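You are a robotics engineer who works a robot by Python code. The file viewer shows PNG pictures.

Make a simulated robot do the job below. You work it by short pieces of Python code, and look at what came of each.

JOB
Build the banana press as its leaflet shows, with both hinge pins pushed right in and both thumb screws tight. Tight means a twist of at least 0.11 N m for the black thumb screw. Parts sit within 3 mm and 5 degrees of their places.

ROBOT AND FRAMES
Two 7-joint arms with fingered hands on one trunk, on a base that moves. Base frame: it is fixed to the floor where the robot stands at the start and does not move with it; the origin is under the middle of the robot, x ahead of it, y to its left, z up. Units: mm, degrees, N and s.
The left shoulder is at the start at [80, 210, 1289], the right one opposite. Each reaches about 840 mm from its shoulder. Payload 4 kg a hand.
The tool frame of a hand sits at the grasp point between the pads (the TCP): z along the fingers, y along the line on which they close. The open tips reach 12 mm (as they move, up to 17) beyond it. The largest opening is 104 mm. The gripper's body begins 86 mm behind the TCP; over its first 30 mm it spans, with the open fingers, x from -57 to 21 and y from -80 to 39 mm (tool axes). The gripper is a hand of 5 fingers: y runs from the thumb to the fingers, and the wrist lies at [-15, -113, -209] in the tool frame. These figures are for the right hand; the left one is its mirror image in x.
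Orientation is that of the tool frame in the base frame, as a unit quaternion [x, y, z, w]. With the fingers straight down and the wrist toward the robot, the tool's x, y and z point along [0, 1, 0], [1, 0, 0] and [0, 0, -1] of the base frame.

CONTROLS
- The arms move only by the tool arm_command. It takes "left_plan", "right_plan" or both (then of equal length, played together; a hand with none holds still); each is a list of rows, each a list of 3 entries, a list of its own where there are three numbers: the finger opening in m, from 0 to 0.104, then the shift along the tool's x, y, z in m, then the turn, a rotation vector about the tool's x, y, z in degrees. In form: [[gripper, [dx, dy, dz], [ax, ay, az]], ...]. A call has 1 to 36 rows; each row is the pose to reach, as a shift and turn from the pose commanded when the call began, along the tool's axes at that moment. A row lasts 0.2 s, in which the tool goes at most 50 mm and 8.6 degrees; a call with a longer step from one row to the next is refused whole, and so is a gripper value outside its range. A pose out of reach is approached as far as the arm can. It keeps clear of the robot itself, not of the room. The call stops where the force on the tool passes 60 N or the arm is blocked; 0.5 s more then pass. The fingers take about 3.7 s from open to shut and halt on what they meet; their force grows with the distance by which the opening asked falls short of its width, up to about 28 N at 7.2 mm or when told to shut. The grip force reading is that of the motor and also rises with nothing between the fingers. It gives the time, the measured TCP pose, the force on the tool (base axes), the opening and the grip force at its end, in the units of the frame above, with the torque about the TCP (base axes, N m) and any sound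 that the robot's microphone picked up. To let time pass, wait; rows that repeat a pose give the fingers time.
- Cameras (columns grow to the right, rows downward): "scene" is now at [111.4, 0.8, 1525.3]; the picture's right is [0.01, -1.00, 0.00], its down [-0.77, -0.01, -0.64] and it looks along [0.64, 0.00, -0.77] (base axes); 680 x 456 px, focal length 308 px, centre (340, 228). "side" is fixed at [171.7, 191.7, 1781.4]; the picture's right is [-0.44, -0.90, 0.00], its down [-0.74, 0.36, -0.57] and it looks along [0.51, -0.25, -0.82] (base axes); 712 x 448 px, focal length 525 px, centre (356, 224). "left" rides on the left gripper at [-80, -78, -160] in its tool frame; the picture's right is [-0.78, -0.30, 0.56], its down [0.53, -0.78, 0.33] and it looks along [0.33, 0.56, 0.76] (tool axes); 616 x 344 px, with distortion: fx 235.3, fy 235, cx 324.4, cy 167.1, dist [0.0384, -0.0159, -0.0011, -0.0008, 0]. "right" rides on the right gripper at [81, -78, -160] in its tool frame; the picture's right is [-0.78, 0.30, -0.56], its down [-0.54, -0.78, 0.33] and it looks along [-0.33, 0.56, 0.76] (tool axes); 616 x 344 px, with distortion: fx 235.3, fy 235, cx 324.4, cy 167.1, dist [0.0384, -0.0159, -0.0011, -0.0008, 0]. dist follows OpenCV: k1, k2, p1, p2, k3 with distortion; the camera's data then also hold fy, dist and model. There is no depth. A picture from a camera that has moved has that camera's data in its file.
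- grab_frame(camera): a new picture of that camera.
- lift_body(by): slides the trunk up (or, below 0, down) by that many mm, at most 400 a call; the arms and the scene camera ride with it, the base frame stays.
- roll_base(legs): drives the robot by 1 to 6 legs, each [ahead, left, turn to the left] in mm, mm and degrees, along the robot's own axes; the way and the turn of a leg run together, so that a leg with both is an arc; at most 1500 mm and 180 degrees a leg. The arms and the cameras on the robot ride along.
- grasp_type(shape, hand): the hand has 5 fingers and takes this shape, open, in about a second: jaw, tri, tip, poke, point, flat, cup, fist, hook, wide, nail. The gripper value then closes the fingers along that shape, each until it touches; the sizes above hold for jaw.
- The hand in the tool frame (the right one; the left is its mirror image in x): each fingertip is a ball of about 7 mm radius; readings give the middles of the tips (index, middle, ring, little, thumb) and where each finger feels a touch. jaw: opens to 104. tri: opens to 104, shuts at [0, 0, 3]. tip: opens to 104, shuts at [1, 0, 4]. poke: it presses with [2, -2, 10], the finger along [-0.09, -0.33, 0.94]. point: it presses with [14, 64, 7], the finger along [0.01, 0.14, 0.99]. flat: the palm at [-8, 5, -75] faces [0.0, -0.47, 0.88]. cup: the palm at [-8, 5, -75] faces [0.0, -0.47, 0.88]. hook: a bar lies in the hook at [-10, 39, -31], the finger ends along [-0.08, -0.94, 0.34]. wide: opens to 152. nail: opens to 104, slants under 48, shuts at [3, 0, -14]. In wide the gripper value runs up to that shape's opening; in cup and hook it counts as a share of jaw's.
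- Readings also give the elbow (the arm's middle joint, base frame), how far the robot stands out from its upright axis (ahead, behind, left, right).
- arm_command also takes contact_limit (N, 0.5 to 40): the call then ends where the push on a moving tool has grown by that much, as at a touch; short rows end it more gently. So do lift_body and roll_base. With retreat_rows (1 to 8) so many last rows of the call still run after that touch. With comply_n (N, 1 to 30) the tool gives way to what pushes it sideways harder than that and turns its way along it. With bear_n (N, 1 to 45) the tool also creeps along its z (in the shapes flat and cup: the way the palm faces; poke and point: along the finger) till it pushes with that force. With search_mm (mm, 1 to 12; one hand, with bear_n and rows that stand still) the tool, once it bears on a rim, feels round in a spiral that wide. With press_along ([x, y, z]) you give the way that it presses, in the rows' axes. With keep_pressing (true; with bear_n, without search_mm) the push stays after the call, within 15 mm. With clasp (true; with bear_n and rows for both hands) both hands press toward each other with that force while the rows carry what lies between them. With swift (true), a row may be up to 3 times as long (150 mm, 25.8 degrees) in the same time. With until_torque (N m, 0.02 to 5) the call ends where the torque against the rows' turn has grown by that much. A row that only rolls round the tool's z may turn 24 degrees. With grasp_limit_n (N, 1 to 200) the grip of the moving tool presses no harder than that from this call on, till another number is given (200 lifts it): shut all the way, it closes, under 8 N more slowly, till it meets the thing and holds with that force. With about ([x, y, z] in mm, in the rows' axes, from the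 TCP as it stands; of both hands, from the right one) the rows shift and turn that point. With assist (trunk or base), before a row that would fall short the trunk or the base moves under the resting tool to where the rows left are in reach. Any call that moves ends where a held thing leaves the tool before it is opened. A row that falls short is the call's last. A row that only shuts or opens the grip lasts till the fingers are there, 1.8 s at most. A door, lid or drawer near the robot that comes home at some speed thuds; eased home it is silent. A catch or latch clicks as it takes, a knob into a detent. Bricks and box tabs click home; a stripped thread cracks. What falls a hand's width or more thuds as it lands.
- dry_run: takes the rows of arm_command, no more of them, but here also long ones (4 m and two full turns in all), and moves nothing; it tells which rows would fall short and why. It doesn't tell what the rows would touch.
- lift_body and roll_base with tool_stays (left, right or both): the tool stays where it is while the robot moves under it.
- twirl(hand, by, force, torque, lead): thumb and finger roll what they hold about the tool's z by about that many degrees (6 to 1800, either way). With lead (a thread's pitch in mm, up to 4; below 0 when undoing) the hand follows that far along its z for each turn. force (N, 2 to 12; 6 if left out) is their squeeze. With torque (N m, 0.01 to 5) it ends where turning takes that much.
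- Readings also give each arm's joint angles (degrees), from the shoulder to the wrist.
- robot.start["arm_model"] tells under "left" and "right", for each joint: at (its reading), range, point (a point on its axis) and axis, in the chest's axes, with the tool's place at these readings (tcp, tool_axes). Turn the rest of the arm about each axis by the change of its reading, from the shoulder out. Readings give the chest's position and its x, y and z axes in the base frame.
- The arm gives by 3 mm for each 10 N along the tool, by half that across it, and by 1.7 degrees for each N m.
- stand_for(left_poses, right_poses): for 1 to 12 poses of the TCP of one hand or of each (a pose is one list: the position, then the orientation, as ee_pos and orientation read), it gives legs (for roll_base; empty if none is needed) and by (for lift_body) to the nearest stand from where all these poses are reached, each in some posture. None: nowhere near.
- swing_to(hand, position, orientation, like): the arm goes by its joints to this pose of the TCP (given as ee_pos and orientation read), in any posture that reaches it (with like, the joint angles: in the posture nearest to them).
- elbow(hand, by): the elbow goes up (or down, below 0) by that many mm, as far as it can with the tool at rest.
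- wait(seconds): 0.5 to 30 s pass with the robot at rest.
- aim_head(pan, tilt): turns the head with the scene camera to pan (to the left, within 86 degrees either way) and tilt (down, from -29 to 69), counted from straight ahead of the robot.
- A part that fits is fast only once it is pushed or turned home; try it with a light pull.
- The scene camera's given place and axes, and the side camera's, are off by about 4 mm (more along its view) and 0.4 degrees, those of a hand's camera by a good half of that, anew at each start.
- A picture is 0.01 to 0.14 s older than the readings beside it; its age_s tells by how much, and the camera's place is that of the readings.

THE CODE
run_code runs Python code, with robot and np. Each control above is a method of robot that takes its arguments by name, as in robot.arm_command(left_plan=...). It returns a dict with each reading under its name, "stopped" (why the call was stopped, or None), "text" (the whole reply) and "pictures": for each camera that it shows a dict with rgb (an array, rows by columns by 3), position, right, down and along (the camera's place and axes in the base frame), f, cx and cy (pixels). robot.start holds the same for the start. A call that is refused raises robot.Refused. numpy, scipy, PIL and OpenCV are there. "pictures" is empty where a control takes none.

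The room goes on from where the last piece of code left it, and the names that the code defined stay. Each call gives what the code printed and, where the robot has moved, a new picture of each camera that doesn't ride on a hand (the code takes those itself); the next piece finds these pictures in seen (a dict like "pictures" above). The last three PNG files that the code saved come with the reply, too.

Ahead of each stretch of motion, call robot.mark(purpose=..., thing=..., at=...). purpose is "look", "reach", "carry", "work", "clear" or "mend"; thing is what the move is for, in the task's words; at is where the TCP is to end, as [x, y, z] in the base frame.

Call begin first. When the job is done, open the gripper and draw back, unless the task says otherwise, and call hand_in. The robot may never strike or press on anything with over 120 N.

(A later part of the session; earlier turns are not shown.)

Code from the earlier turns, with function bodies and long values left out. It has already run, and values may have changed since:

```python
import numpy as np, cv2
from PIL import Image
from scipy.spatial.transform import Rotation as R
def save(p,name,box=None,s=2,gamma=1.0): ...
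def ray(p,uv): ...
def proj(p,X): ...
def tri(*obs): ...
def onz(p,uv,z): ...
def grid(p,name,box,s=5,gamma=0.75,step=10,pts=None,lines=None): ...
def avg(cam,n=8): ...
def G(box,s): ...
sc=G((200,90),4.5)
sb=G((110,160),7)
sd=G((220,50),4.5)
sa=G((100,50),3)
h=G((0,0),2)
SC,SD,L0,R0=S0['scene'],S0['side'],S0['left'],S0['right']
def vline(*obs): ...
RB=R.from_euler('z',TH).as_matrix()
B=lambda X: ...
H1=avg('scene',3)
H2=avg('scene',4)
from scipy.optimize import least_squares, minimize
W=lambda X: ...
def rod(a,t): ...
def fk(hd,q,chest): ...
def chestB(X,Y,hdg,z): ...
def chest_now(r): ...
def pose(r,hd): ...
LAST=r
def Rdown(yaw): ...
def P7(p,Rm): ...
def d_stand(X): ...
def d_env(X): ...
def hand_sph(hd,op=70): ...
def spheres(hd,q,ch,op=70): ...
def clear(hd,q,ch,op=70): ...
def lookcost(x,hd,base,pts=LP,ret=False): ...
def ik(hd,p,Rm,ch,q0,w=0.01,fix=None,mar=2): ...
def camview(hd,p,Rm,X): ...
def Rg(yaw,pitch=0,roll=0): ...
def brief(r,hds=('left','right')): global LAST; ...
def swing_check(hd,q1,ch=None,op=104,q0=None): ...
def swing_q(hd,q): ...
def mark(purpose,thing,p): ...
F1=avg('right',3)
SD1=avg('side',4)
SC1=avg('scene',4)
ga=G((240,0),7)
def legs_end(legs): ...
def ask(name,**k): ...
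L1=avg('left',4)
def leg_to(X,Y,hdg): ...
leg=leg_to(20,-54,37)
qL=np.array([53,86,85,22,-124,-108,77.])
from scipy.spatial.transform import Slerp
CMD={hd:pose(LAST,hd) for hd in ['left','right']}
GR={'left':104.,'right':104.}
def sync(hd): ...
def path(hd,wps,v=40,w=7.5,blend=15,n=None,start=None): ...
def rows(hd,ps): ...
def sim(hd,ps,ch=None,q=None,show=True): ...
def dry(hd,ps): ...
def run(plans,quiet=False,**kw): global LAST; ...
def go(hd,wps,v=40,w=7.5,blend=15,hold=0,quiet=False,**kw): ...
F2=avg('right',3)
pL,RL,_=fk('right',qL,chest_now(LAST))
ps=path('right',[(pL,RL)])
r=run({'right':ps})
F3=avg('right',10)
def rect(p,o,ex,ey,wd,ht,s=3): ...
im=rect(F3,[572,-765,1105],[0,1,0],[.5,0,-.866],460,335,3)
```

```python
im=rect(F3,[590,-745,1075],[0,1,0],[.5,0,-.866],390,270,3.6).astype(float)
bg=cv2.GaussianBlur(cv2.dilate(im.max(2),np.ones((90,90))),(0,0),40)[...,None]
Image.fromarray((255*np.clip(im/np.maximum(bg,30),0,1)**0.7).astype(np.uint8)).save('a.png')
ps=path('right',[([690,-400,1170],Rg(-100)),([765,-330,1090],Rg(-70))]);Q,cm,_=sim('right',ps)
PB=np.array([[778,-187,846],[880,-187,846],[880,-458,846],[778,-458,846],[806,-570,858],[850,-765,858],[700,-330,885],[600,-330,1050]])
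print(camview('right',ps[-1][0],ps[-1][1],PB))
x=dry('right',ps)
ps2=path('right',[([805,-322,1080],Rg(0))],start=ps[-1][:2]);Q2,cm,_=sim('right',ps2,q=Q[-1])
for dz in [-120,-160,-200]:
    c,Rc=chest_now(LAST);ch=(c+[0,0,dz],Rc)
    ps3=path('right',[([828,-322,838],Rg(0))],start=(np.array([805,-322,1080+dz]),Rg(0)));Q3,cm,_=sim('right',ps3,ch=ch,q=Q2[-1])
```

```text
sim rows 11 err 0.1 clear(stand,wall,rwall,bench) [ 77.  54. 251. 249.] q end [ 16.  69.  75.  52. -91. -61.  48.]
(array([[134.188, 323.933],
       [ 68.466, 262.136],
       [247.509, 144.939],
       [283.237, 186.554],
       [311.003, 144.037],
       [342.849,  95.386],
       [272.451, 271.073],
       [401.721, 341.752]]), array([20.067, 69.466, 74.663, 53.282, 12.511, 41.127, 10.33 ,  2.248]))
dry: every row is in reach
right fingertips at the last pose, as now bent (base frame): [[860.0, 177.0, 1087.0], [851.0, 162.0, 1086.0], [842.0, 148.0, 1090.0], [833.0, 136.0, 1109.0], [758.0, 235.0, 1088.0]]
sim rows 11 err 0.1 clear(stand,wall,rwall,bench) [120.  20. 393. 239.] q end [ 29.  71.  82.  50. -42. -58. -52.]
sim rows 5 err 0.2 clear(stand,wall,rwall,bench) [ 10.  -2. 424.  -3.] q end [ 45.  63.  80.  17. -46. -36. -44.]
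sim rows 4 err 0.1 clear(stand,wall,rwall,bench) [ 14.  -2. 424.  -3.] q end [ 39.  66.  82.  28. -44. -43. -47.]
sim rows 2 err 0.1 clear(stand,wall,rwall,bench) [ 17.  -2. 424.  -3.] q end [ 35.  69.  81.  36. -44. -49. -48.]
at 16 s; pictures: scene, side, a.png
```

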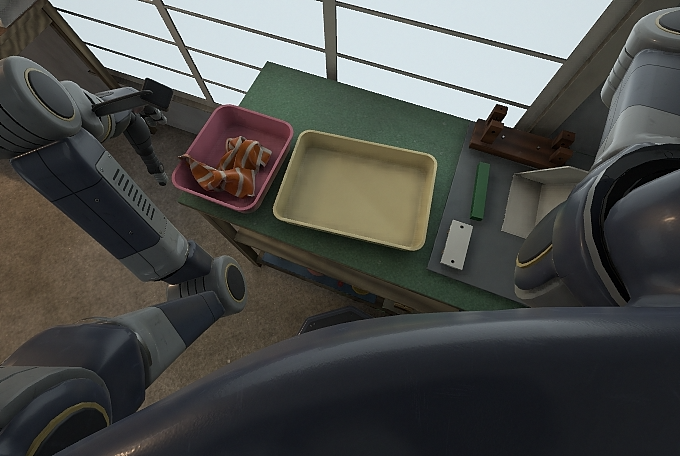

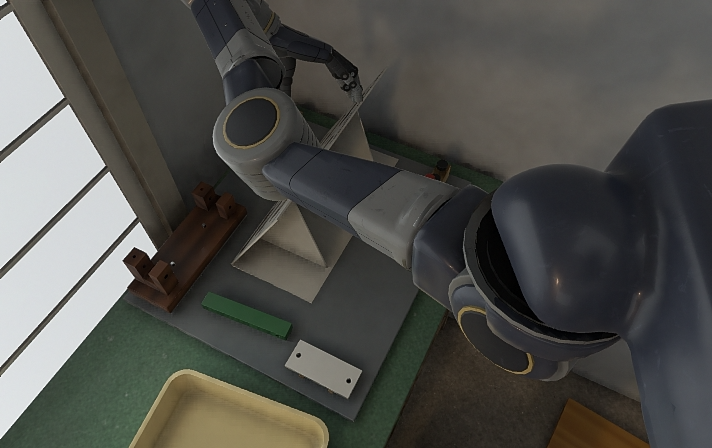

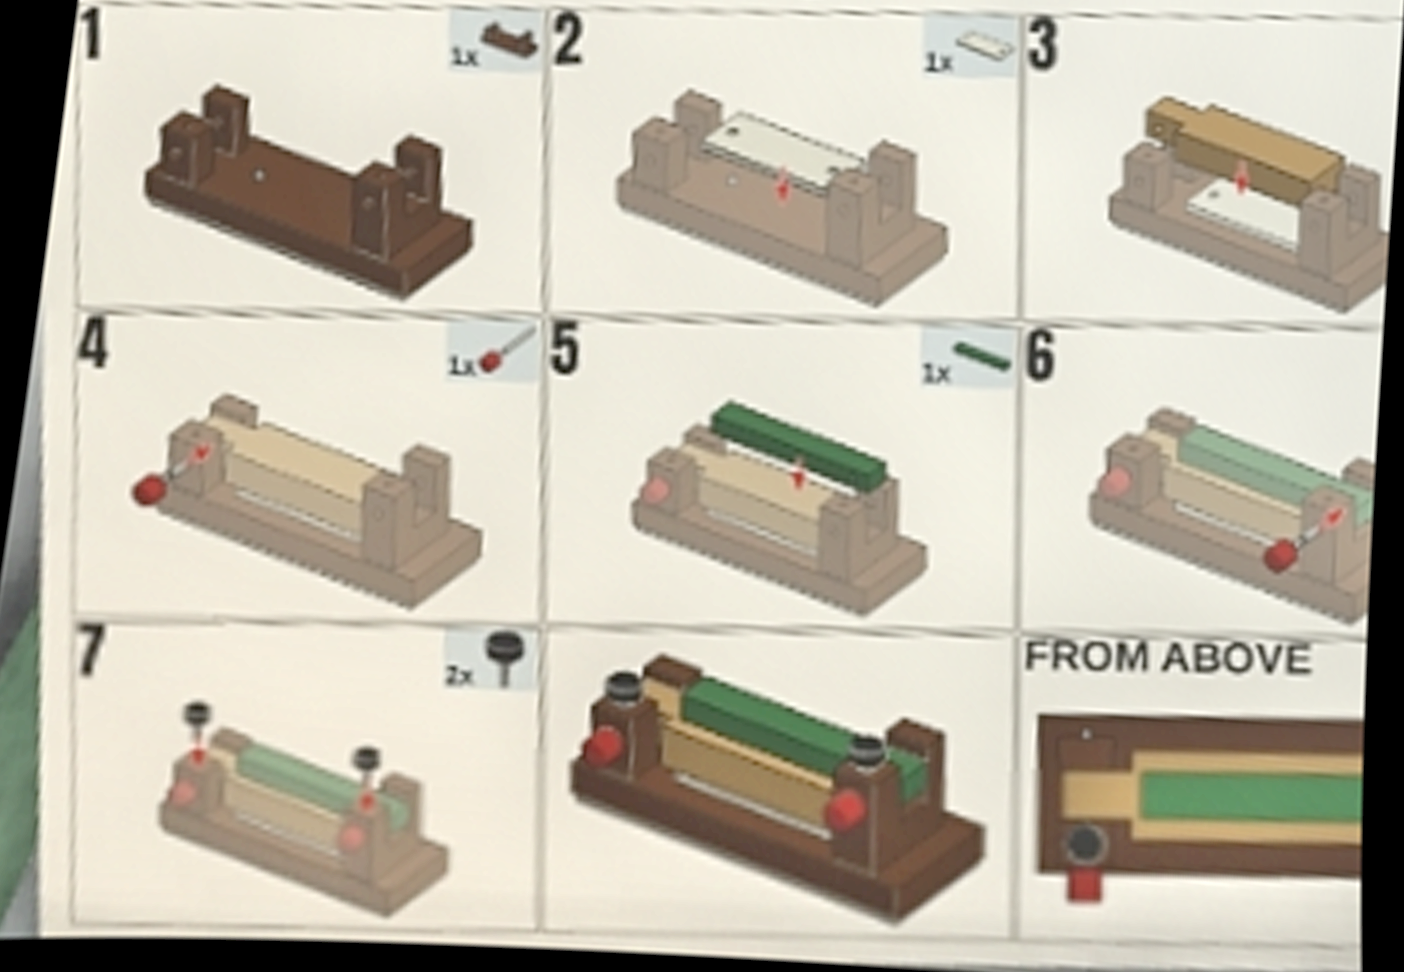

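```python
mark('reach','press base',[765,-330,1090])
r=run({'right':ps})
F4=avg('right',8)
save(F4,'a.png',None,2,0.7)
grid(F4,'b.png',(40,70,380,344),4,0.6)
```

```text
off right [1.4 2.7 0.1] [ 0.3  0.3 -0.2]
t 18.4 stopped: None | chest [  21.5  -51.4 1416. ] 36.1
  right [ 766.4 -327.3 1090.1] F [-0.1 -0.1  0.3] T [ 0.03 -0.04  0.02] op 103.7 gf 0.0 q [ 16.  69.  75.  52. -91. -61.  47.] elb [ 461.  -63. 1303.]
   right joints allow a turn about the tool's z of : [40.0, -130.0]
at 18 s; pictures: scene, side, a.png, b.png
```

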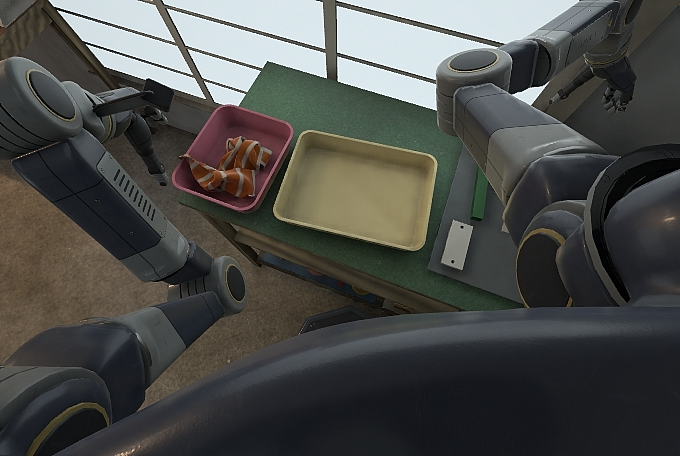

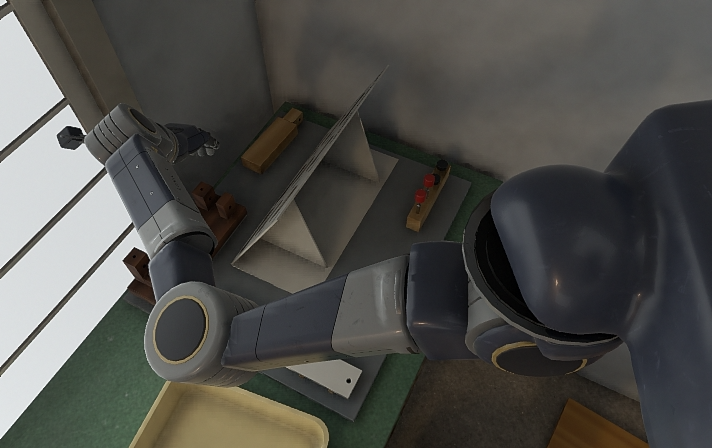

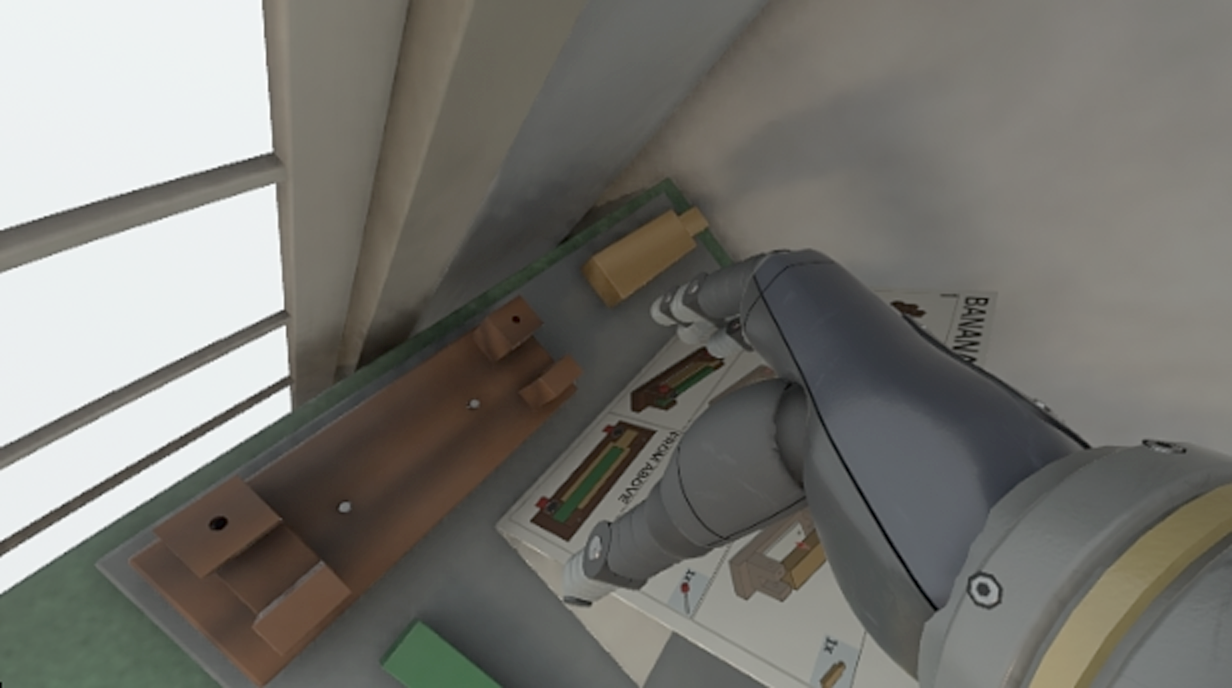

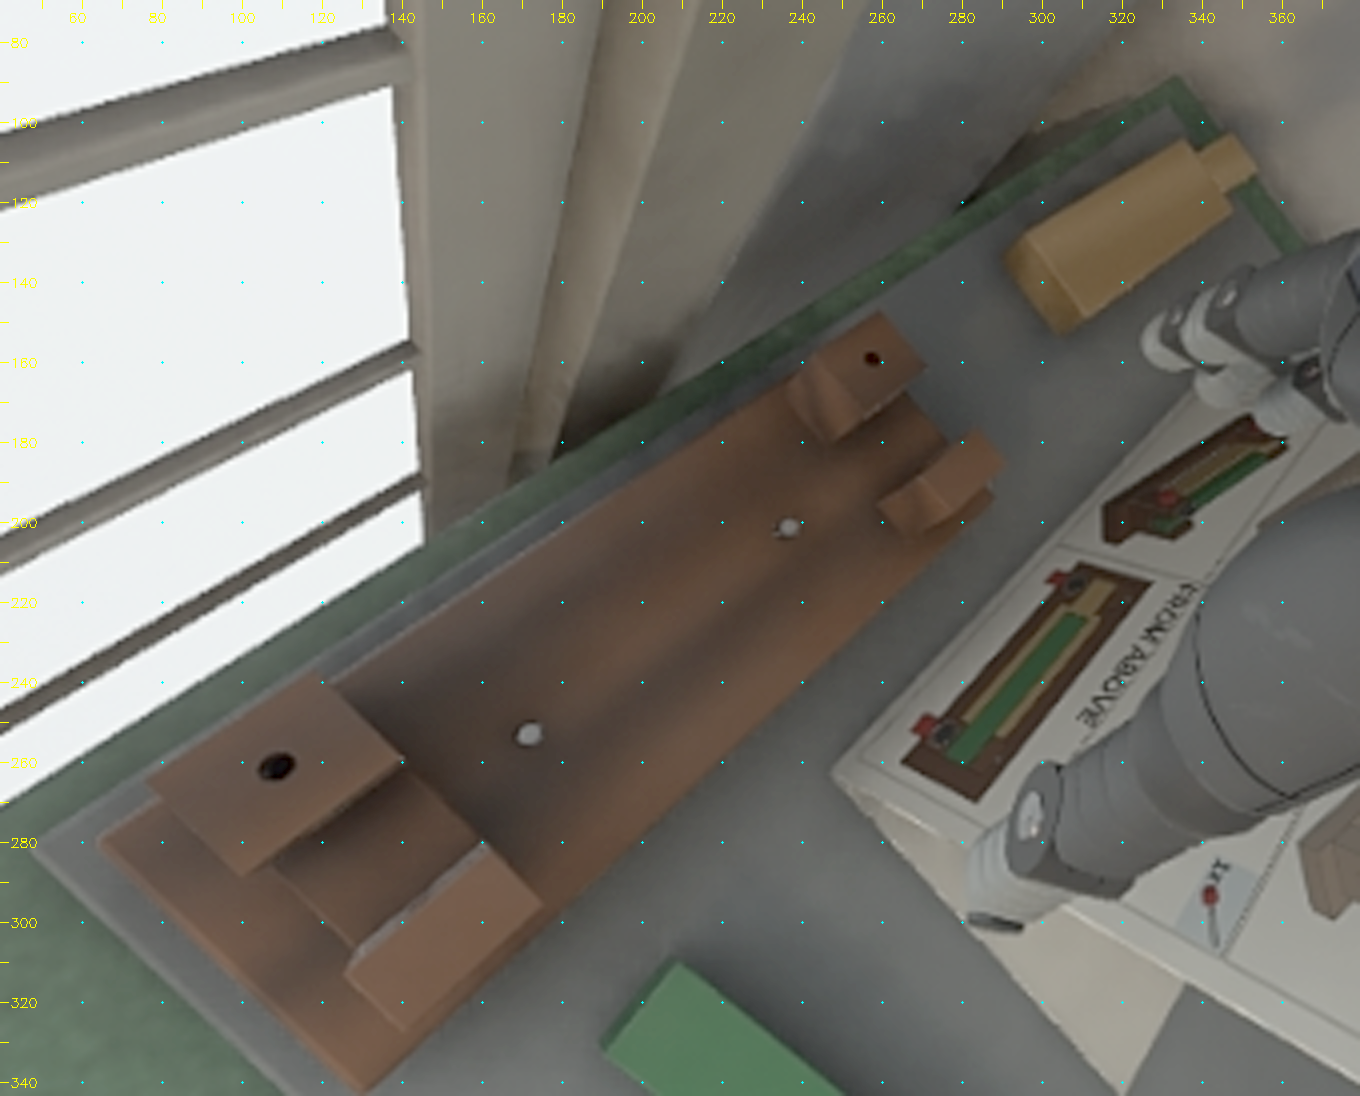

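```python
S3=seen
p,Rm=pose(LAST,'right');print(Rm.T@(RB.T@F4['position']-p),Rm.T@RB.T@np.array([F4['right'],F4['down'],F4['along']]).T)
for n,o in {'glass':[(SC,sc(225,415)),(SC,sc(118,10)),(SD,sb(335,638)),(SD,sb(0,90)),(L0,h(589,226)),(L0,h(305,0)),(F4,h(265,0)),(F4,h(293,410))],
 'e2':[(SC,sc(275,385)),(SC,sc(190,20)),(SD,sb(437,505)),(SD,sb(135,0)),(F4,h(474,0)),(F4,h(355,370))],
 'e2a':[(SC,sc(275,385)),(SC,sc(190,20)),(SD,sb(437,505)),(SD,sb(135,0)),(F4,h(411,0)),(F4,h(335,380))],
 'e3':[(SC,sc(335,360)),(SC,sc(280,30)),(SD,sb(545,380)),(SD,sb(385,0)),(L0,h(620,162)),(L0,h(470,0)),(F4,h(585,0)),(F4,h(410,335))],
 'corner':[(SC,sc(728,190)),(SC,sc(733,20)),(SD,sd(240,280)),(SD,sd(198,20)),(F4,h(775,0)),(F4,h(600,195))]}.items():
    print(n,B(vline(*o)))
f4=G((40,70),4);l1=G((250,30),4.5)
TP={
'postR hole':[(SC,sc(386,302)),(SD,sb(641,204)),(L0,l1(269,123)),(L1,l1(387,259)),(F4,f4(872,358))],
'postL hole':[(SC,sc(109,387)),(SD,sb(170,676)),(L0,l1(69,426)),(F4,f4(277,767))],
'stud R':[(SC,sc(349,404)),(SD,sb(657,458)),(L0,l1(312,263)),(L1,l1(421,375)),(F4,f4(788,527))],
'stud L':[(SD,sb(438,724)),(L0,l1(227,425)),(L1,l1(349,517)),(F4,f4(530,734))],
'base top NL':[(SD,sb(402,1032)),(L1,l1(358,660)),(F4,f4(364,1090))],
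'base top FL':[(SD,sb(120,892)),(F4,f4(98,841))],
'postL FL':[(SD,sb(89,706)),(F4,f4(146,785))],
'postL NL':[(SD,sb(178,750)),(F4,f4(241,876))],
'postL NR':[(SD,sb(250,658)),(F4,f4(405,759))],
'postL FR':[(SD,sb(171,611)),(F4,f4(318,674))],
'thinL FL':[(SD,sb(268,795)),(F4,f4(345,974))],
'thinL NL':[(SD,sb(327,824)),(F4,f4(405,1030))],
'thinL NR':[(SD,sb(405,722)),(F4,f4(541,903))],
'thinL FR':[(SD,sb(350,698)),(F4,f4(487,849))],
'blk top FL':[(SD,sd(95,484)),(L1,l1(509,116)),(F4,f4(1026,232))],
'blk top NL':[(SD,sd(183,522)),(L1,l1(581,122)),(F4,f4(1083,318))],
'blk bot NL':[(SD,sd(188,559)),(L1,l1(583,151)),(F4,f4(1060,334))],
'blk top NR':[(SD,sd(346,337)),(F4,f4(1232,208))],
'blk top FR':[(SD,sd(264,301)),(F4,f4(1183,138))],
'tongue F':[(SD,sd(328,260)),(F4,f4(1231,133))],
'tongue N':[(SD,sd(372,278)),(F4,f4(1257,173))],
'green far L':[(SC,sc(231,591)),(SD,sb(640,1002)),(L0,l1(336,550)),(L1,l1(454,630)),(F4,f4(604,1044)),(F2,h(472,33))],
'green far R':[(SD,sb(690,922)),(L0,l1(355,499)),(L1,l1(466,587)),(F4,f4(679,962)),(F2,h(497,7))],
'stand foot far-left':[(SC,sc(372,530)),(SD,sd(50,966)),(L0,l1(430,378)),(L1,l1(528,481)),(F4,f4(832,773))],
'stand foot near-left':[(SC,sc(528,712)),(SD,sd(412,1140)),(L0,l1(792,452)),(L1,l1(848,564)),(R0,h(282,171)),(F2,h(684,154)),(F4,f4(1122,1095))],
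'stand top-left':[(SC,sc(448,337)),(SD,sd(262,765)),(L0,h(669,30)),(L1,l1(572,242)),(F2,h(843,85))],
'mat near-left':[(SC,sc(465,1095)),(SD,sa(761,1110)),(L0,l1(1163,1063)),(L1,l1(1152,1068)),(F2,h(655,365)),(F1,h(446,620))],
'plate hole near':[(SC,sc(506,965)),(SD,sa(745,992)),(L0,l1(1087,833)),(L1,l1(1092,889)),(R0,h(66,323)),(F1,G((130,30),4)(263,1126))],
'plate hole far':[(SC,sc(403,830)),(SD,sa(595,916)),(L0,l1(756,711)),(L1,l1(824,783)),(R0,h(77,176)),(F1,G((130,30),4)(77,1222)),(F2,h(625,250))],
'pin1 head':[(SC,sc(995,511)),(SD,sd(902,657)),(R0,h(635,256)),(F2,h(1000,75))],
'pin2 head':[(SD,sd(941,588)),(R0,h(671,260)),(F2,h(1037,45))],
}
for k,o in TP.items():
    X,e=tri(*o);print(k,B(X).round(1),np.array(e).ravel())
```

```text
[  79.914  -77.05  -157.58 ] [[-0.776 -0.537 -0.332]
 [ 0.296 -0.775  0.559]
 [-0.557  0.335  0.76 ]]
glass [ 928.933 -304.27     0.   ]
e2 [ 907.264 -344.723    0.   ]
e2a [ 936.322 -357.135    0.   ]
e3 [ 903.841 -398.953    0.   ]
corner [ 946.203 -823.958    0.   ]
postR hole [ 845.8 -413.2  914.4] [-1.  -0.6 -1.1  3.6  0.5 -1.4  1.2 -1.2  0.2 -1.3]
postL hole [ 845.5 -214.   939.7] [-0.3 -1.1 -0.8  3.7  0.8 -1.8  0.8 -0.7]
stud R [ 814.9 -359.4  870.2] [-0.5 -1.  -1.4  3.6  0.4 -1.5  1.3 -1.  -0.5 -0.3]
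stud L [ 814.4 -255.   875.4] [-1.8  3.4 -0.3 -1.6  0.8 -1.4 -0.4  0.5]
base top NL [ 766.8 -175.6  868.5] [-1.5  3.5  0.  -2.5  1.2  0.5]
base top FL [ 860.9 -178.4  878. ] [-1.   0.3  2.5 -0.4]
postL FL [ 855.8 -199.3  950.5] [-1.1  0.4  3.2 -0.6]
postL NL [ 828.8 -199.5  947.3] [-1.5  0.6  4.2 -1.1]
postL NR [ 828.3 -231.   948.3] [-0.6  0.3  1.4 -0.4]
postL FR [ 855.2 -231.7  951.1] [-1.   0.5  2.7 -0.6]
thinL FL [ 798.5 -199.3  947.8] [-1.3  0.6  3.5 -1.3]
thinL NL [ 780.2 -199.4  946.5] [-1.4  0.7  3.6 -1.5]
thinL NR [ 780.2 -231.5  948.1] [-1.6  1.   3.8 -1.7]
thinL FR [ 798.6 -231.5  946.8] [-1.5  0.9  3.8 -1.5]
blk top FL [ 855.7 -559.2  863.7] [-1.3  2.5  0.6 -1.6  0.5 -0.9]
blk top NL [ 802.2 -559.4  857.5] [-0.8  3.6  0.3 -1.8  0.9 -1.6]
blk bot NL [ 802.  -552.6  839. ] [-2.2  2.6  1.2 -2.   0.6 -0.7]
blk top NR [ 793.8 -715.3  858.6] [ 0.1  1.9  0.9 -1.6]
blk top FR [ 848.3 -719.9  857.9] [ 0.2  1.9  0.9 -1.7]
tongue F [ 832.3 -762.7  858.5] [ 0.3  2.   0.9 -1.7]
tongue N [ 801.1 -757.7  860.8] [ 0.3  2.5  1.1 -2.1]
green far L [ 720.7 -214.6  851.3] [-0.9 -0.5 -1.   4.8  0.8 -1.6  0.9 -1.5  1.1  2.  -1.  -3.4]
green far R [ 722.4 -241.   856. ] [-1.4  3.8 -0.1 -1.5  1.1 -1.5  0.1  2.4 -1.2 -2.8]
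stand foot far-left [ 726.9 -319.7  837.4] [-1.1 -0.6 -1.2  3.3  0.6 -1.3  1.3 -1.4  0.2 -0.6]
stand foot near-left [ 535.3 -319.2  832.1] [-1.   0.1 -0.5  3.6  0.6 -1.5  1.5 -1.3 -0.9 -1.   0.5 -1.6  0.4 -0.3]
stand top-left [ 575.7 -317.5 1098.2] [-1.5 -0.3 -2.   3.8  1.4 -2.3  2.4 -1.5  3.5 -4.1]
mat near-left [ 359.  -156.7  829.3] [-2.5 -0.2  0.4  4.9  1.  -3.3  1.7 -2.5  0.5  0.2 -1.   0.4]
plate hole near [ 395.8 -210.2  847. ] [-1.5  0.4  0.7  4.3  0.5 -3.   1.6 -2.3 -1.8  0.1 -1.7  0.6]
plate hole far [ 500.1 -210.3  846.4] [-1.2  0.2 -0.   4.5  0.9 -1.8  1.7 -1.6 -2.7 -0.8 -2.2  1.   0.7 -1. ]
pin1 head [ 424.6 -590.3  930.2] [-0.4  0.8 -0.2  3.   1.6 -0.8  2.8 -2.2]
pin2 head [ 423.7 -636.9  928.1] [ 0.   3.1  1.2 -0.6  2.  -2. ]
at 18 s; pictures: none, as the robot has not moved
```

```python
for n,c,ps_ in [('scene',0,[SC,H1,H2,SC1]),('side',1,[SD,SD1]),('left',2,[L0,L1]),('right',3,[R0,F1,F2,F3,F4])]:
    for p in ps_: p['cam']=n
CN=['scene','side','left','right']
MOUNT={c:np.zeros(6) for c in CN}
def avg(cam,n=6):
    ps=[robot.grab_frame(camera=cam)['pictures'][cam] for i in range(n+1)][1:]
    p=dict(ps[-1]); p['rgb']=np.mean([np.asarray(q['rgb'],np.float32) for q in ps],0).round().astype(np.uint8);p['cam']=cam
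    p['rd']={k:v for k,v in LAST.items() if k!='pictures'}
    return p
def campose(p,m=None,own=None):
    """corrected camera pose in the bench frame; m = mount error (mm, deg) in camera axes"""
    if '_R' not in p:
        p['_R']=R.from_matrix(RB.T@np.array([p['right'],p['down'],p['along']]).T).as_matrix();p['_c']=RB.T@np.array(p['position'],float)
    m=(MOUNT[p['cam']] if m is None else m)+(p.get('own',0) if own is None else own)
    return p['_c']+p['_R']@m[:3],p['_R']@cv2.Rodrigues(np.radians(m[3:]))[0]
def pj(p,X,cp=None):
    c,Rc=cp or campose(p);Y=(np.atleast_2d(X)-c)@Rc;x=Y[:,0]/Y[:,2];y=Y[:,1]/Y[:,2]
    if 'dist' in p:
        k1,k2,p1,p2,_=p['dist'];r2=np.minimum(x*x+y*y,3.2);f=1+k1*r2+k2*r2*r2
        x,y=x*f+2*p1*x*y+p2*(r2+2*x*x),y*f+p1*(r2+2*y*y)+2*p2*x*y
    return np.stack([x*p['f']+p['cx']-.5,y*p.get('fy',p['f'])+p['cy']-.5],1)
def rayB(p,uv):
    c,Rc=campose(p);u,v=uv[0]+.5,uv[1]+.5
    if 'dist' in p:
        K=np.array([[p['f'],0,p['cx']],[0,p['fy'],p['cy']],[0,0,1]])
        x,y=cv2.undistortPointsIter(np.array([[[u,v]]],float),K,np.array(p['dist'],float),None,None,(3,100,1e-9))[0,0]
    else: x,y=(u-p['cx'])/p['f'],(v-p['cy'])/p['f']
    d=Rc@[x,y,1];return c,d/np.linalg.norm(d)
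def onZ(p,uv,z):
    o,d=rayB(p,uv);return o+d*(z-o[2])/d[2]
def triB(*obs):
    A=np.zeros((3,3));b=np.zeros(3)
    for p,uv in obs:
        o,d=rayB(p,uv);M=np.eye(3)-np.outer(d,d);A+=M;b+=M@o
    s=least_squares(lambda X:np.concatenate([pj(p,X)[0]-uv for p,uv in obs]),np.linalg.solve(A,b))
    return s.x,s.fun.round(1)
TP.update({
'stand foot near-right':[(SD,sd(805,494)),(R0,h(669,222))],
'stand top-right':[(SC,sc(1036,74)),(R0,h(817,48)),(F4,h(998,292))],
'rack corner':[(SC,sc(963,644)),(SD,sd(893,818)),(R0,h(579,307)),(F1,h(139,368))],
'board corner':[(F1,ga(275,299)),(SD,G((530,370),7)(272,197)),(SC1,G((380,250),8)(540,164)),(R0,G((180,290),9)(745,382))],
'mat near-right':[(SD,sd(1131,597)),(F1,h(37,124))],
'mat far-left':[(SD,sb(88,968)),(F4,f4(33,848))],
'bench far-right':[(SD,sd(297,230)),(F4,f4(1177,75))],
'green near top R':[(SC,sc(436,738)),(SD,sa(577,818)),(L0,l1(701,562)),(L1,l1(777,657)),(R0,h(177,135)),(F2,h(638,187))],
})
def bundle(TP):
    names=list(TP);pics=[]
    for o in TP.values():
        for p,uv in o:
            if not any(p is q for q in pics): pics.append(p)
    idx=lambda p:[i for i,q in enumerate(pics) if q is p][0]
    ob=[[] for p in pics]
    for j,k in enumerate(names):
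        for p,uv in TP[k]: ob[idx(p)].append((j,*uv))
    ob=[np.array(o) for o in ob];X0=np.array([triB(*TP[k])[0] for k in names]);n=len(pics)
    sm=np.array([[4,4,6,.4,.4,.4]]*2+[[2.2,2.2,3,.25,.25,.25]]*2);so=np.array([.7,.7,.7,.12,.12,.12])
    def f(x):
        M=x[:24].reshape(4,6);O=x[24:24+6*n].reshape(n,6);X=x[24+6*n:].reshape(-1,3);e=[]
        for i,p in enumerate(pics): e.append(((pj(p,X[ob[i][:,0].astype(int)],campose(p,M[CN.index(p['cam'])],O[i]))-ob[i][:,1:])/.5).ravel())
        return np.concatenate(e+[(M/sm).ravel(),(O/so).ravel()])
    s=least_squares(f,np.r_[np.zeros(24+6*n),X0.ravel()],loss='soft_l1',f_scale=2)
    sg=np.sqrt(np.diag(np.linalg.inv(s.jac.T@s.jac)))
    for i,c in enumerate(CN): MOUNT[c]=s.x[6*i:6*i+6];print(c,MOUNT[c].round(2),'+-',sg[6*i:6*i+6].round(2))
    for i,p in enumerate(pics): p['own']=s.x[24+6*i:30+6*i];print('  own',p['cam'],p['own'].round(2))
    return dict(zip(names,s.x[24+6*n:].reshape(-1,3)))
PT=bundle(TP)
for k,o in TP.items(): print(k,*[a.round(1) for a in triB(*o)])
```

```text
scene [-5.14  2.3  -1.95  0.09 -0.04  0.41] +- [2.61 2.66 2.37 0.17 0.16 0.18]
side [-0.58  2.85 -3.47 -0.28 -0.12 -0.11] +- [2.26 2.28 2.35 0.16 0.16 0.16]
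left [ 2.52 -0.78  1.84  0.13 -0.14  0.04] +- [1.6  1.32 1.63 0.15 0.16 0.14]
right [ 1.03 -0.45 -3.33  0.12 -0.34 -0.13] +- [1.47 1.18 1.37 0.12 0.12 0.11]
  own scene [-0.14  0.06 -0.02  0.01 -0.01  0.03]
  own side [-0.02  0.08 -0.05 -0.02 -0.01 -0.01]
  own left [-0.21 -0.08  0.08 -0.01 -0.09 -0.02]
  own left [0.46 0.   0.01 0.03 0.05 0.02]
  own right [-0.08  0.37  0.35 -0.02 -0.06 -0.03]
  own right [-0.04  0.08 -0.51  0.01 -0.02  0.01]
  own right [ 0.14 -0.35 -0.04 -0.04  0.01 -0.01]
  own right [ 0.07 -0.14  0.03  0.07  0.    0.  ]
  own scene [ 0.01  0.01 -0.   -0.01  0.01  0.  ]
postR hole [ 845.5 -411.1  912.6] [-0.4  0.1  0.2 -0.   0.   0.  -0.   0.1  0.1 -0.1]
postL hole [ 845.8 -210.2  938.2] [ 0.1  0.1 -0.   0.1 -0.3  0.2  0.1 -0.1]
stud R [ 814.6 -357.5  868.3] [ 0.3 -0.3 -0.  -0.2  0.  -0.2  0.2  0.2 -0.3  0.2]
stud L [ 814.7 -253.2  870.8] [-0.  -0.2 -0.1  0.2  0.1  0.2  0.1 -0. ]
base top NL [ 766.8 -171.6  863.5] [-0.2  0.7 -0.8 -0.1  0.4 -0.1]
base top FL [ 863.9 -171.4  865.2] [-0.2  0.1  0.1  0. ]
postL FL [ 859.  -193.2  938.5] [-0.1  0.   0.   0. ]
postL NL [ 830.7 -193.1  936.7] [-0.5  0.2  0.2 -0. ]
postL NR [ 829.8 -226.9  937.6] [ 1.3 -0.8 -0.6  0.1]
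postL FR [ 858.4 -227.   938.6] [ 0.4 -0.2 -0.2  0. ]
thinL FL [ 798.9 -193.3  938.6] [ 0. -0. -0.  0.]
thinL NL [ 780.1 -193.4  938.1] [-0.  0.  0. -0.]
thinL NR [ 780.2 -226.2  939.6] [-0.2  0.1  0.1 -0. ]
thinL FR [ 799.3 -226.2  937.4] [-0.2  0.1  0.1 -0. ]
blk top FL [ 856.5 -558.6  858. ] [ 0.1 -0.4 -0.1  0.1 -0.2  0.3]
blk top NL [ 802.3 -558.   853. ] [ 0.5  0.7 -0.6 -0.1  0.2 -0.4]
blk bot NL [ 802.3 -552.4  832.7] [-0.6 -0.2  0.7 -0.3 -0.2  0.3]
blk top NR [ 793.8 -708.2  856.9] [-0.  -0.1 -0.1  0.1]
blk top FR [ 848.  -711.8  857. ] [-0.  -0.1 -0.1  0.1]
tongue F [ 832.1 -754.3  857.6] [ 0.  0.  0. -0.]
tongue N [ 801.1 -750.1  859.3] [ 0.1  0.5  0.2 -0.4]
green far L [ 721.6 -212.5  848.4] [ 0.3  0.2 -0.   0.6  0.2 -0.1 -0.4 -0.1  0.5  0.2 -0.4 -0.5]
green far R [ 723.3 -240.1  851.3] [ 0.1 -0.4  0.  -0.1  0.3 -0.3 -0.2  0.  -0.3  0.3]
stand foot far-left [ 726.1 -317.   836.1] [-0.2  0.  -0.1 -0.4  0.1  0.2  0.2  0.1  0.   0. ]
stand foot near-left [ 535.2 -316.7  831.7] [ 0.2  0.   0.  -0.5 -0.   0.   0.1  0.1  0.  -0.1  0.1  0.3 -0.3  0.1]
stand top-left [ 575.4 -316.  1096.8] [-0.1  0.1 -0.8 -0.2  0.1 -0.2  0.6  0.2  0.1  0. ]
mat near-left [ 359.8 -154.1  827.1] [-0.6 -0.3  0.1  0.3  0.2 -0.3  0.1 -0.3 -0.3  0.4  0.1 -0.2]
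plate hole near [ 396.2 -207.2  845.8] [-0.   0.3  0.5  0.1 -0.3 -0.   0.  -0.   0.1  0.  -0.1  0.2]
plate hole far [ 500.8 -207.8  845.4] [ 0.2  0.2  0.1 -0.  -0.2  0.2 -0.   0.  -0.   0.1 -0.2  0.1  0.1 -0.1]
pin1 head [ 425.1 -587.5  927.7] [-0.1  0.4 -0.2  0.   0.1  0.   0.2 -0. ]
pin2 head [ 424.3 -634.3  926.5] [ 0.1 -0.1  0.  -0.1 -0.1  0. ]
stand foot near-right [ 529.4 -729.4  841. ] [-0.  0.  0.  0.]
stand top-right [ 574.6 -738.2 1093.6] [ 0.4 -0.3 -0.2 -0.2 -0.2  0.2]
rack corner [ 411.9 -570.9  829. ] [-0.3 -0.2 -0.1 -0.6  0.  -0.4  0.6 -0.2]
board corner [-156.7 -716.6    4.8] [-0.2 -0.2 -0.3 -0.2  0.   0.  -0.2  0.5]
mat near-right [ 353.5 -751.9  825.4] [ 0.2  0.6 -0.3  0. ]
mat far-left [ 876.5 -156.9  833.2] [ 0.4 -0.1 -0.2 -0. ]
bench far-right [ 891.6 -810.   809.1] [ 0.   0.1  0.  -0.1]
green near top R [ 542.8 -256.5  848.5] [ 0.1 -0.2 -0.3  0.5  0.1  0.3 -0.3  0.2  0.1 -0.   0.8 -0.3]
at 18 s; pictures: none, as the robot has not moved
```

```python
TRI=np.array([[730,828],[578,1099],[572,1097],[532,828.]])
def d_stand(X):
    X=np.atleast_2d(X);q=X[:,[0,2]];dm=np.full(len(X),1e9);ins=np.ones(len(X),bool)
    for i in range(len(TRI)):
        a,b=TRI[i],TRI[(i+1)%len(TRI)];e=b-a;t=np.clip((q-a)@e/(e@e),0,1)
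        dm=np.minimum(dm,np.linalg.norm(q-a-t[:,None]*e,axis=1));ins&=(e[0]*(q-a)[:,1]-e[1]*(q-a)[:,0])>0
    d2=np.where(ins,-dm,dm);dy=np.maximum(X[:,1]+315,-741-X[:,1])
    return np.where((d2>0)&(dy>0),np.hypot(d2,dy),np.maximum(d2,dy))
Rz=lambda a:R.from_euler('z',a,degrees=True).as_matrix()
def emu(hd,p,Rm,ch):
    c,Rc=chest_now(LAST);T=Rc@ch[1].T
    x=robot.dry_run(**{hd+'_plan':rows(hd,[(c+T@(p-ch[0]),T@Rm,GR[hd])])});return x['text'].split('\nright fingertips')[0].split('\nleft fingertips')[0]
for az in [0,12]:
  for phi in [45,60]:
    ch=chestB(20,-51,-35,1416)
    p=np.array([410,-422,886])+Rz(az)@[-44-100,110,0];Rm=Rg(az-90,0,90-phi)
    q,e=ik('right',p,Rm,ch,[0,10,40,90,-30,-50,0])
    print(az,phi,(Rm@[np.sin(np.radians(phi)),0,np.cos(np.radians(phi))]).round(2),q.round(),round(e,1),fk('right',q,ch)[2][[3,5]].round().tolist());print('   ',emu('right',p,Rm,ch))
```

```text
0 45 [1. 0. 0.] [-26. -21. -19.  83. -74. -51. 158.] 0.0 [[-162.0, -255.0, 1143.0], [108.0, -199.0, 1023.0]]
    every row is in reach
0 60 [ 1.  0. -0.] [-21. -16. -24.  87. -56. -61. 132.] 0.0 [[-138.0, -250.0, 1133.0], [149.0, -199.0, 1060.0]]
    every row is in reach
12 45 [0.98 0.21 0.  ] [-14. -30.  -8.  87. -81. -19. 148.] 0.0 [[-192.0, -210.0, 1164.0], [68.0, -266.0, 1023.0]]
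    every row is in reach
12 60 [ 0.98  0.21 -0.  ] [ 13. -30. -24.  93. -51. -27.  95.] 0.0 [[-153.0, -151.0, 1164.0], [108.0, -258.0, 1060.0]]
    every row is in reach
at 18 s; pictures: scene, side
```

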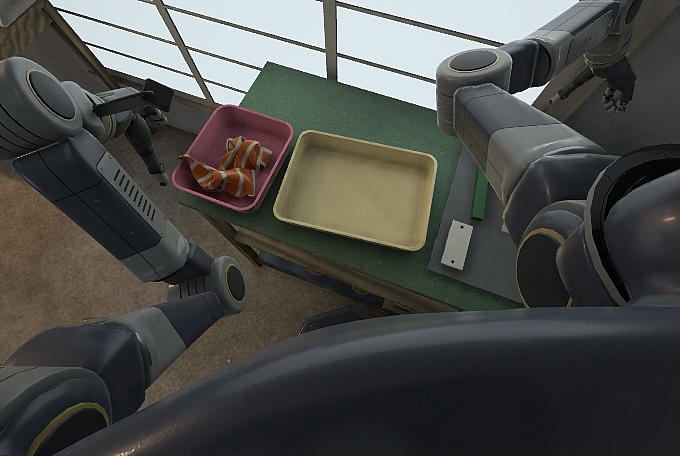

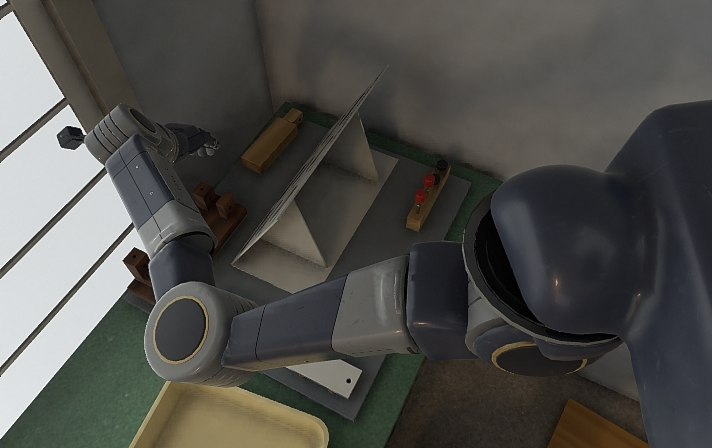

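```python
def boxpts(lo,hi,n=(3,7,2)): return np.array(np.meshgrid(*[np.linspace(a,b,k) for a,b,k in zip(lo,hi,n)])).reshape(3,-1).T
def held_clear(ps,g,X):
    Lc=(X-g[0])@g[1];return np.array([d_env(p+Lc@Rm.T).min(0) for p,Rm,_ in ps])
BX=np.vstack([boxpts([766,-451,830],[865,-171,863]),boxpts([780,-227,863],[860,-193,939],(2,2,2)),boxpts([780,-428,863],[860,-394,913],(2,2,2))])
gB=(np.array([815.3,-300,849.]),Rg(0,4))
DZ=-150
psA=path('right',[([812,-299,1085],gB[1])]);QA,_,_=sim('right',psA)
c,Rc=chest_now(LAST);ch=(c+[0,0,DZ],Rc)
psB=path('right',[gB],start=(np.array([812,-299,1085+DZ]),gB[1]));QB,cm,_=sim('right',psB,ch=ch,q=QA[-1]);print(cm.round())
wpC=[([813,-296,885],None),([790,-200,950],Rg(0,4)),([620,-110,965],Rg(-70,4)),([440,-200,965],Rg(-150,4)),([410,-380,930],Rg(-176,4)),([414,-420,890],Rg(-176,4))]
psC=path('right',wpC,start=gB);QC,cm,_=sim('right',psC,ch=ch,q=QB[-1])
print(np.c_[QC,cm[:,:2],held_clear(psC,gB,BX)[:,:2]].round())
```

```text
sim rows 11 err 0.1 clear(stand,wall,rwall,bench) [131.  11. 395. 240.] q end [ 28.  74.  84.  46. -51. -58. -46.]
sim rows 4 err 0.0 clear(stand,wall,rwall,bench) [ 28.   8. 446.   4.] q end [ 34.  67.  85.  33. -50. -47. -44.]
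[[ 60.  11. 447.  76.]
 [ 47.  10. 447.  47.]
 [ 34.   8. 446.  18.]
 [ 28.   8. 446.   4.]]
sim rows 31 err 0.1 clear(stand,wall,rwall,bench) [ 14.   9. 279.  24.] q end [ 24.  62.  94.  87. -95. -90. 100.]
[[  32.   68.   85.   37.  -50.  -50.  -45.   37.    9.   41.   36.]
 [  25.   70.   85.   46.  -50.  -54.  -45.   56.   15.   50.   42.]
 [  18.   72.   86.   53.  -50.  -57.  -44.   81.   23.   54.   50.]
 [  12.   73.   85.   59.  -52.  -59.  -42.  110.   30.   58.   57.]
 [   6.   73.   85.   66.  -54.  -59.  -36.  120.   44.   40.   61.]
 [  -0.   72.   86.   71.  -58.  -58.  -27.  128.   63.    8.   64.]
 [  -6.   72.   87.   76.  -62.  -57.  -17.  130.   82.   15.   68.]
 [ -11.   71.   87.   80.  -67.  -57.   -7.  117.  103.   15.   73.]
 [ -15.   71.   87.   83.  -73.  -58.    5.  106.  124.    7.   80.]
 [ -20.   70.   86.   85.  -78.  -59.   16.   99.  147.   24.   89.]
 [ -23.   69.   86.   86.  -83.  -62.   27.   97.  170.   43.  100.]
 [ -27.   69.   86.   87.  -88.  -66.   38.  100.  187.   65.  113.]
 [ -30.   68.   85.   88.  -92.  -70.   48.  110.  192.   93.  129.]
 [ -32.   68.   85.   88.  -95.  -74.   56.  117.  197.  124.  147.]
 [ -32.   68.   86.   90.  -97.  -78.   62.  113.  202.  134.  166.]
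 [ -33.   68.   86.   91.  -99.  -81.   68.  108.  208.  135.  187.]
 [ -33.   68.   87.   93. -100.  -84.   73.  100.  216.  120.  203.]
 [ -33.   69.   88.   94. -101.  -87.   78.   93.  225.   94.  215.]
 [ -33.   69.   89.   96. -102.  -89.   83.   93.  236.   71.  231.]
 [ -32.   69.   89.   98. -102.  -92.   87.   99.  248.   50.  248.]
 [ -31.   69.   90.  100. -102.  -94.   91.  111.  263.   30.  268.]
 [ -31.   69.   92.  102. -103.  -96.   94.  108.  279.   14.  290.]
 [ -29.   70.   93.  104. -102.  -98.   98.   86.  297.   29.  315.]
 [ -28.   70.   94.  106. -102.  -99.  101.   68.  317.   33.  341.]
 [ -23.   69.   95.  107. -101.  -99.  101.   40.  332.   10.  362.]
 [ -14.   68.   95.  107. -100.  -98.   99.   24.  337.   25.  378.]
 [  -5.   67.   95.  105.  -99.  -96.   98.   31.  339.   41.  394.]
 [   5.   66.   95.  101.  -98.  -95.   97.   37.  342.   57.  412.]
 [  15.   65.   94.   97.  -98.  -94.   98.   33.  345.   73.  430.]
 [  21.   63.   94.   90.  -96.  -92.   99.   19.  343.   69.  429.]
 [  24.   62.   94.   87.  -95.  -90.  100.   14.  342.   65.  428.]]
at 18 s; pictures: none, as the robot has not moved
```

```python
mark('reach','press base',gB[0])
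r=robot.grasp_type(shape='wide',hand='right');brief(r,['right']);print(r['right_fingertips'])
GR['right']=122
psA=path('right',[([808,-299,1085],gB[1],122)])
r=run({'right':psA});print(r['right_fingertips'])
F5=avg('right',6)
r=robot.lift_body(by=DZ);brief(r);sync('right');sync('left')
F6=avg('right',6);SD2=avg('side',4)
def view(p,name,box=None,s=4,gamma=0.65,pts=None,lines=None,step=10):
    H_,W_=np.asarray(p['rgb']).shape[:2];box=box or (0,0,W_,H_)
    box=(max(int(box[0]),0),max(int(box[1]),0),min(int(box[2]),W_),min(int(box[3]),H_))
    grid(p,name,box,s,gamma,step);im=np.array(Image.open(name))
    T=lambda u,v:(int(round(((u-box[0]+0.5)*s-.5)*16)),int(round(((v-box[1]+0.5)*s-.5)*16)))
    if pts is not None:
        for uv in pj(p,pts): cv2.circle(im,T(*uv),48,(255,0,255),1,cv2.LINE_AA,4)
    for a,b in (lines if lines is not None else []):
        q=pj(p,np.linspace(a,b,8))
        for i in range(7): cv2.line(im,T(*q[i]),T(*q[i+1]),(0,255,0),1,cv2.LINE_AA,4)
    Image.fromarray(im).save(name)
def tips(r,hd):
    p,Rm=pose(r,hd);return p+np.array(r[hd+'_fingertips'])@Rm.T
view(F5,'a.png',None,2.2,pts=np.array(list(PT.values()))[:25],step=20)
view(F6,'b.png',None,2.2,pts=np.vstack([np.array(list(PT.values()))[:25],tips(LAST,'right')]),step=20)
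```

```text
t 19.3 stopped: None | chest [  21.   -50.4 1413.8] 36.1
  right [ 766.8 -326.9 1090. ] F [-0.2 -0.1  0.7] T [ 0.03  0.03 -0.01] op 150.3 gf 0.0 q [ 16.  70.  77.  52. -92. -60.  47.] elb [ 463.  -60. 1305.]
[[6.1, 82.6, -14.0], [-11.4, 81.9, -13.1], [-27.8, 82.2, -14.6], [-45.1, 75.1, -35.0], [0.1, -83.0, -14.0]]
  off right [ 1.1  0.1 -0.4] [ 0.  -0.2 -0.1]
t 22.0 stopped: None | chest [  21.5  -51.3 1414.3] 36.1
  right [ 809.1 -298.9 1084.6] F [0.2 0.6 0.2] T [ 0.04  0.02 -0.03] op 121.9 gf 0.0 q [ 27.  75.  87.  48. -52. -58. -48.] elb [ 489. -109. 1336.]
   right joints allow a turn about the tool's z of : [80.0, -40.0]
[[5.9, 67.8, -1.8], [-11.3, 68.1, -0.8], [-28.5, 68.7, -5.2], [-42.3, 66.5, -25.7], [0.1, -69.0, -3.6]]
t 24.4 stopped: None | chest [  21.   -51.1 1266.4] 36.1
  left [ 270.5  369.7 1064.9] F [ 0.2 -0.2  0.3] T [ 0.04 -0.    0.01] op 103.7 gf 0.1 q [ -16.   33.   18.  122.   -9. -115.   -9.] elb [  98.  209. 1003.]
  right [ 807.4 -296.8  934.7] F [ 0.1 -0.6  1.5] T [-0.01 -0.    0.01] op 121.9 gf 0.1 q [ 27.  76.  88.  48. -53. -58. -48.] elb [ 490. -106. 1190.]
at 24 s; pictures: scene, side, a.png, b.png
```

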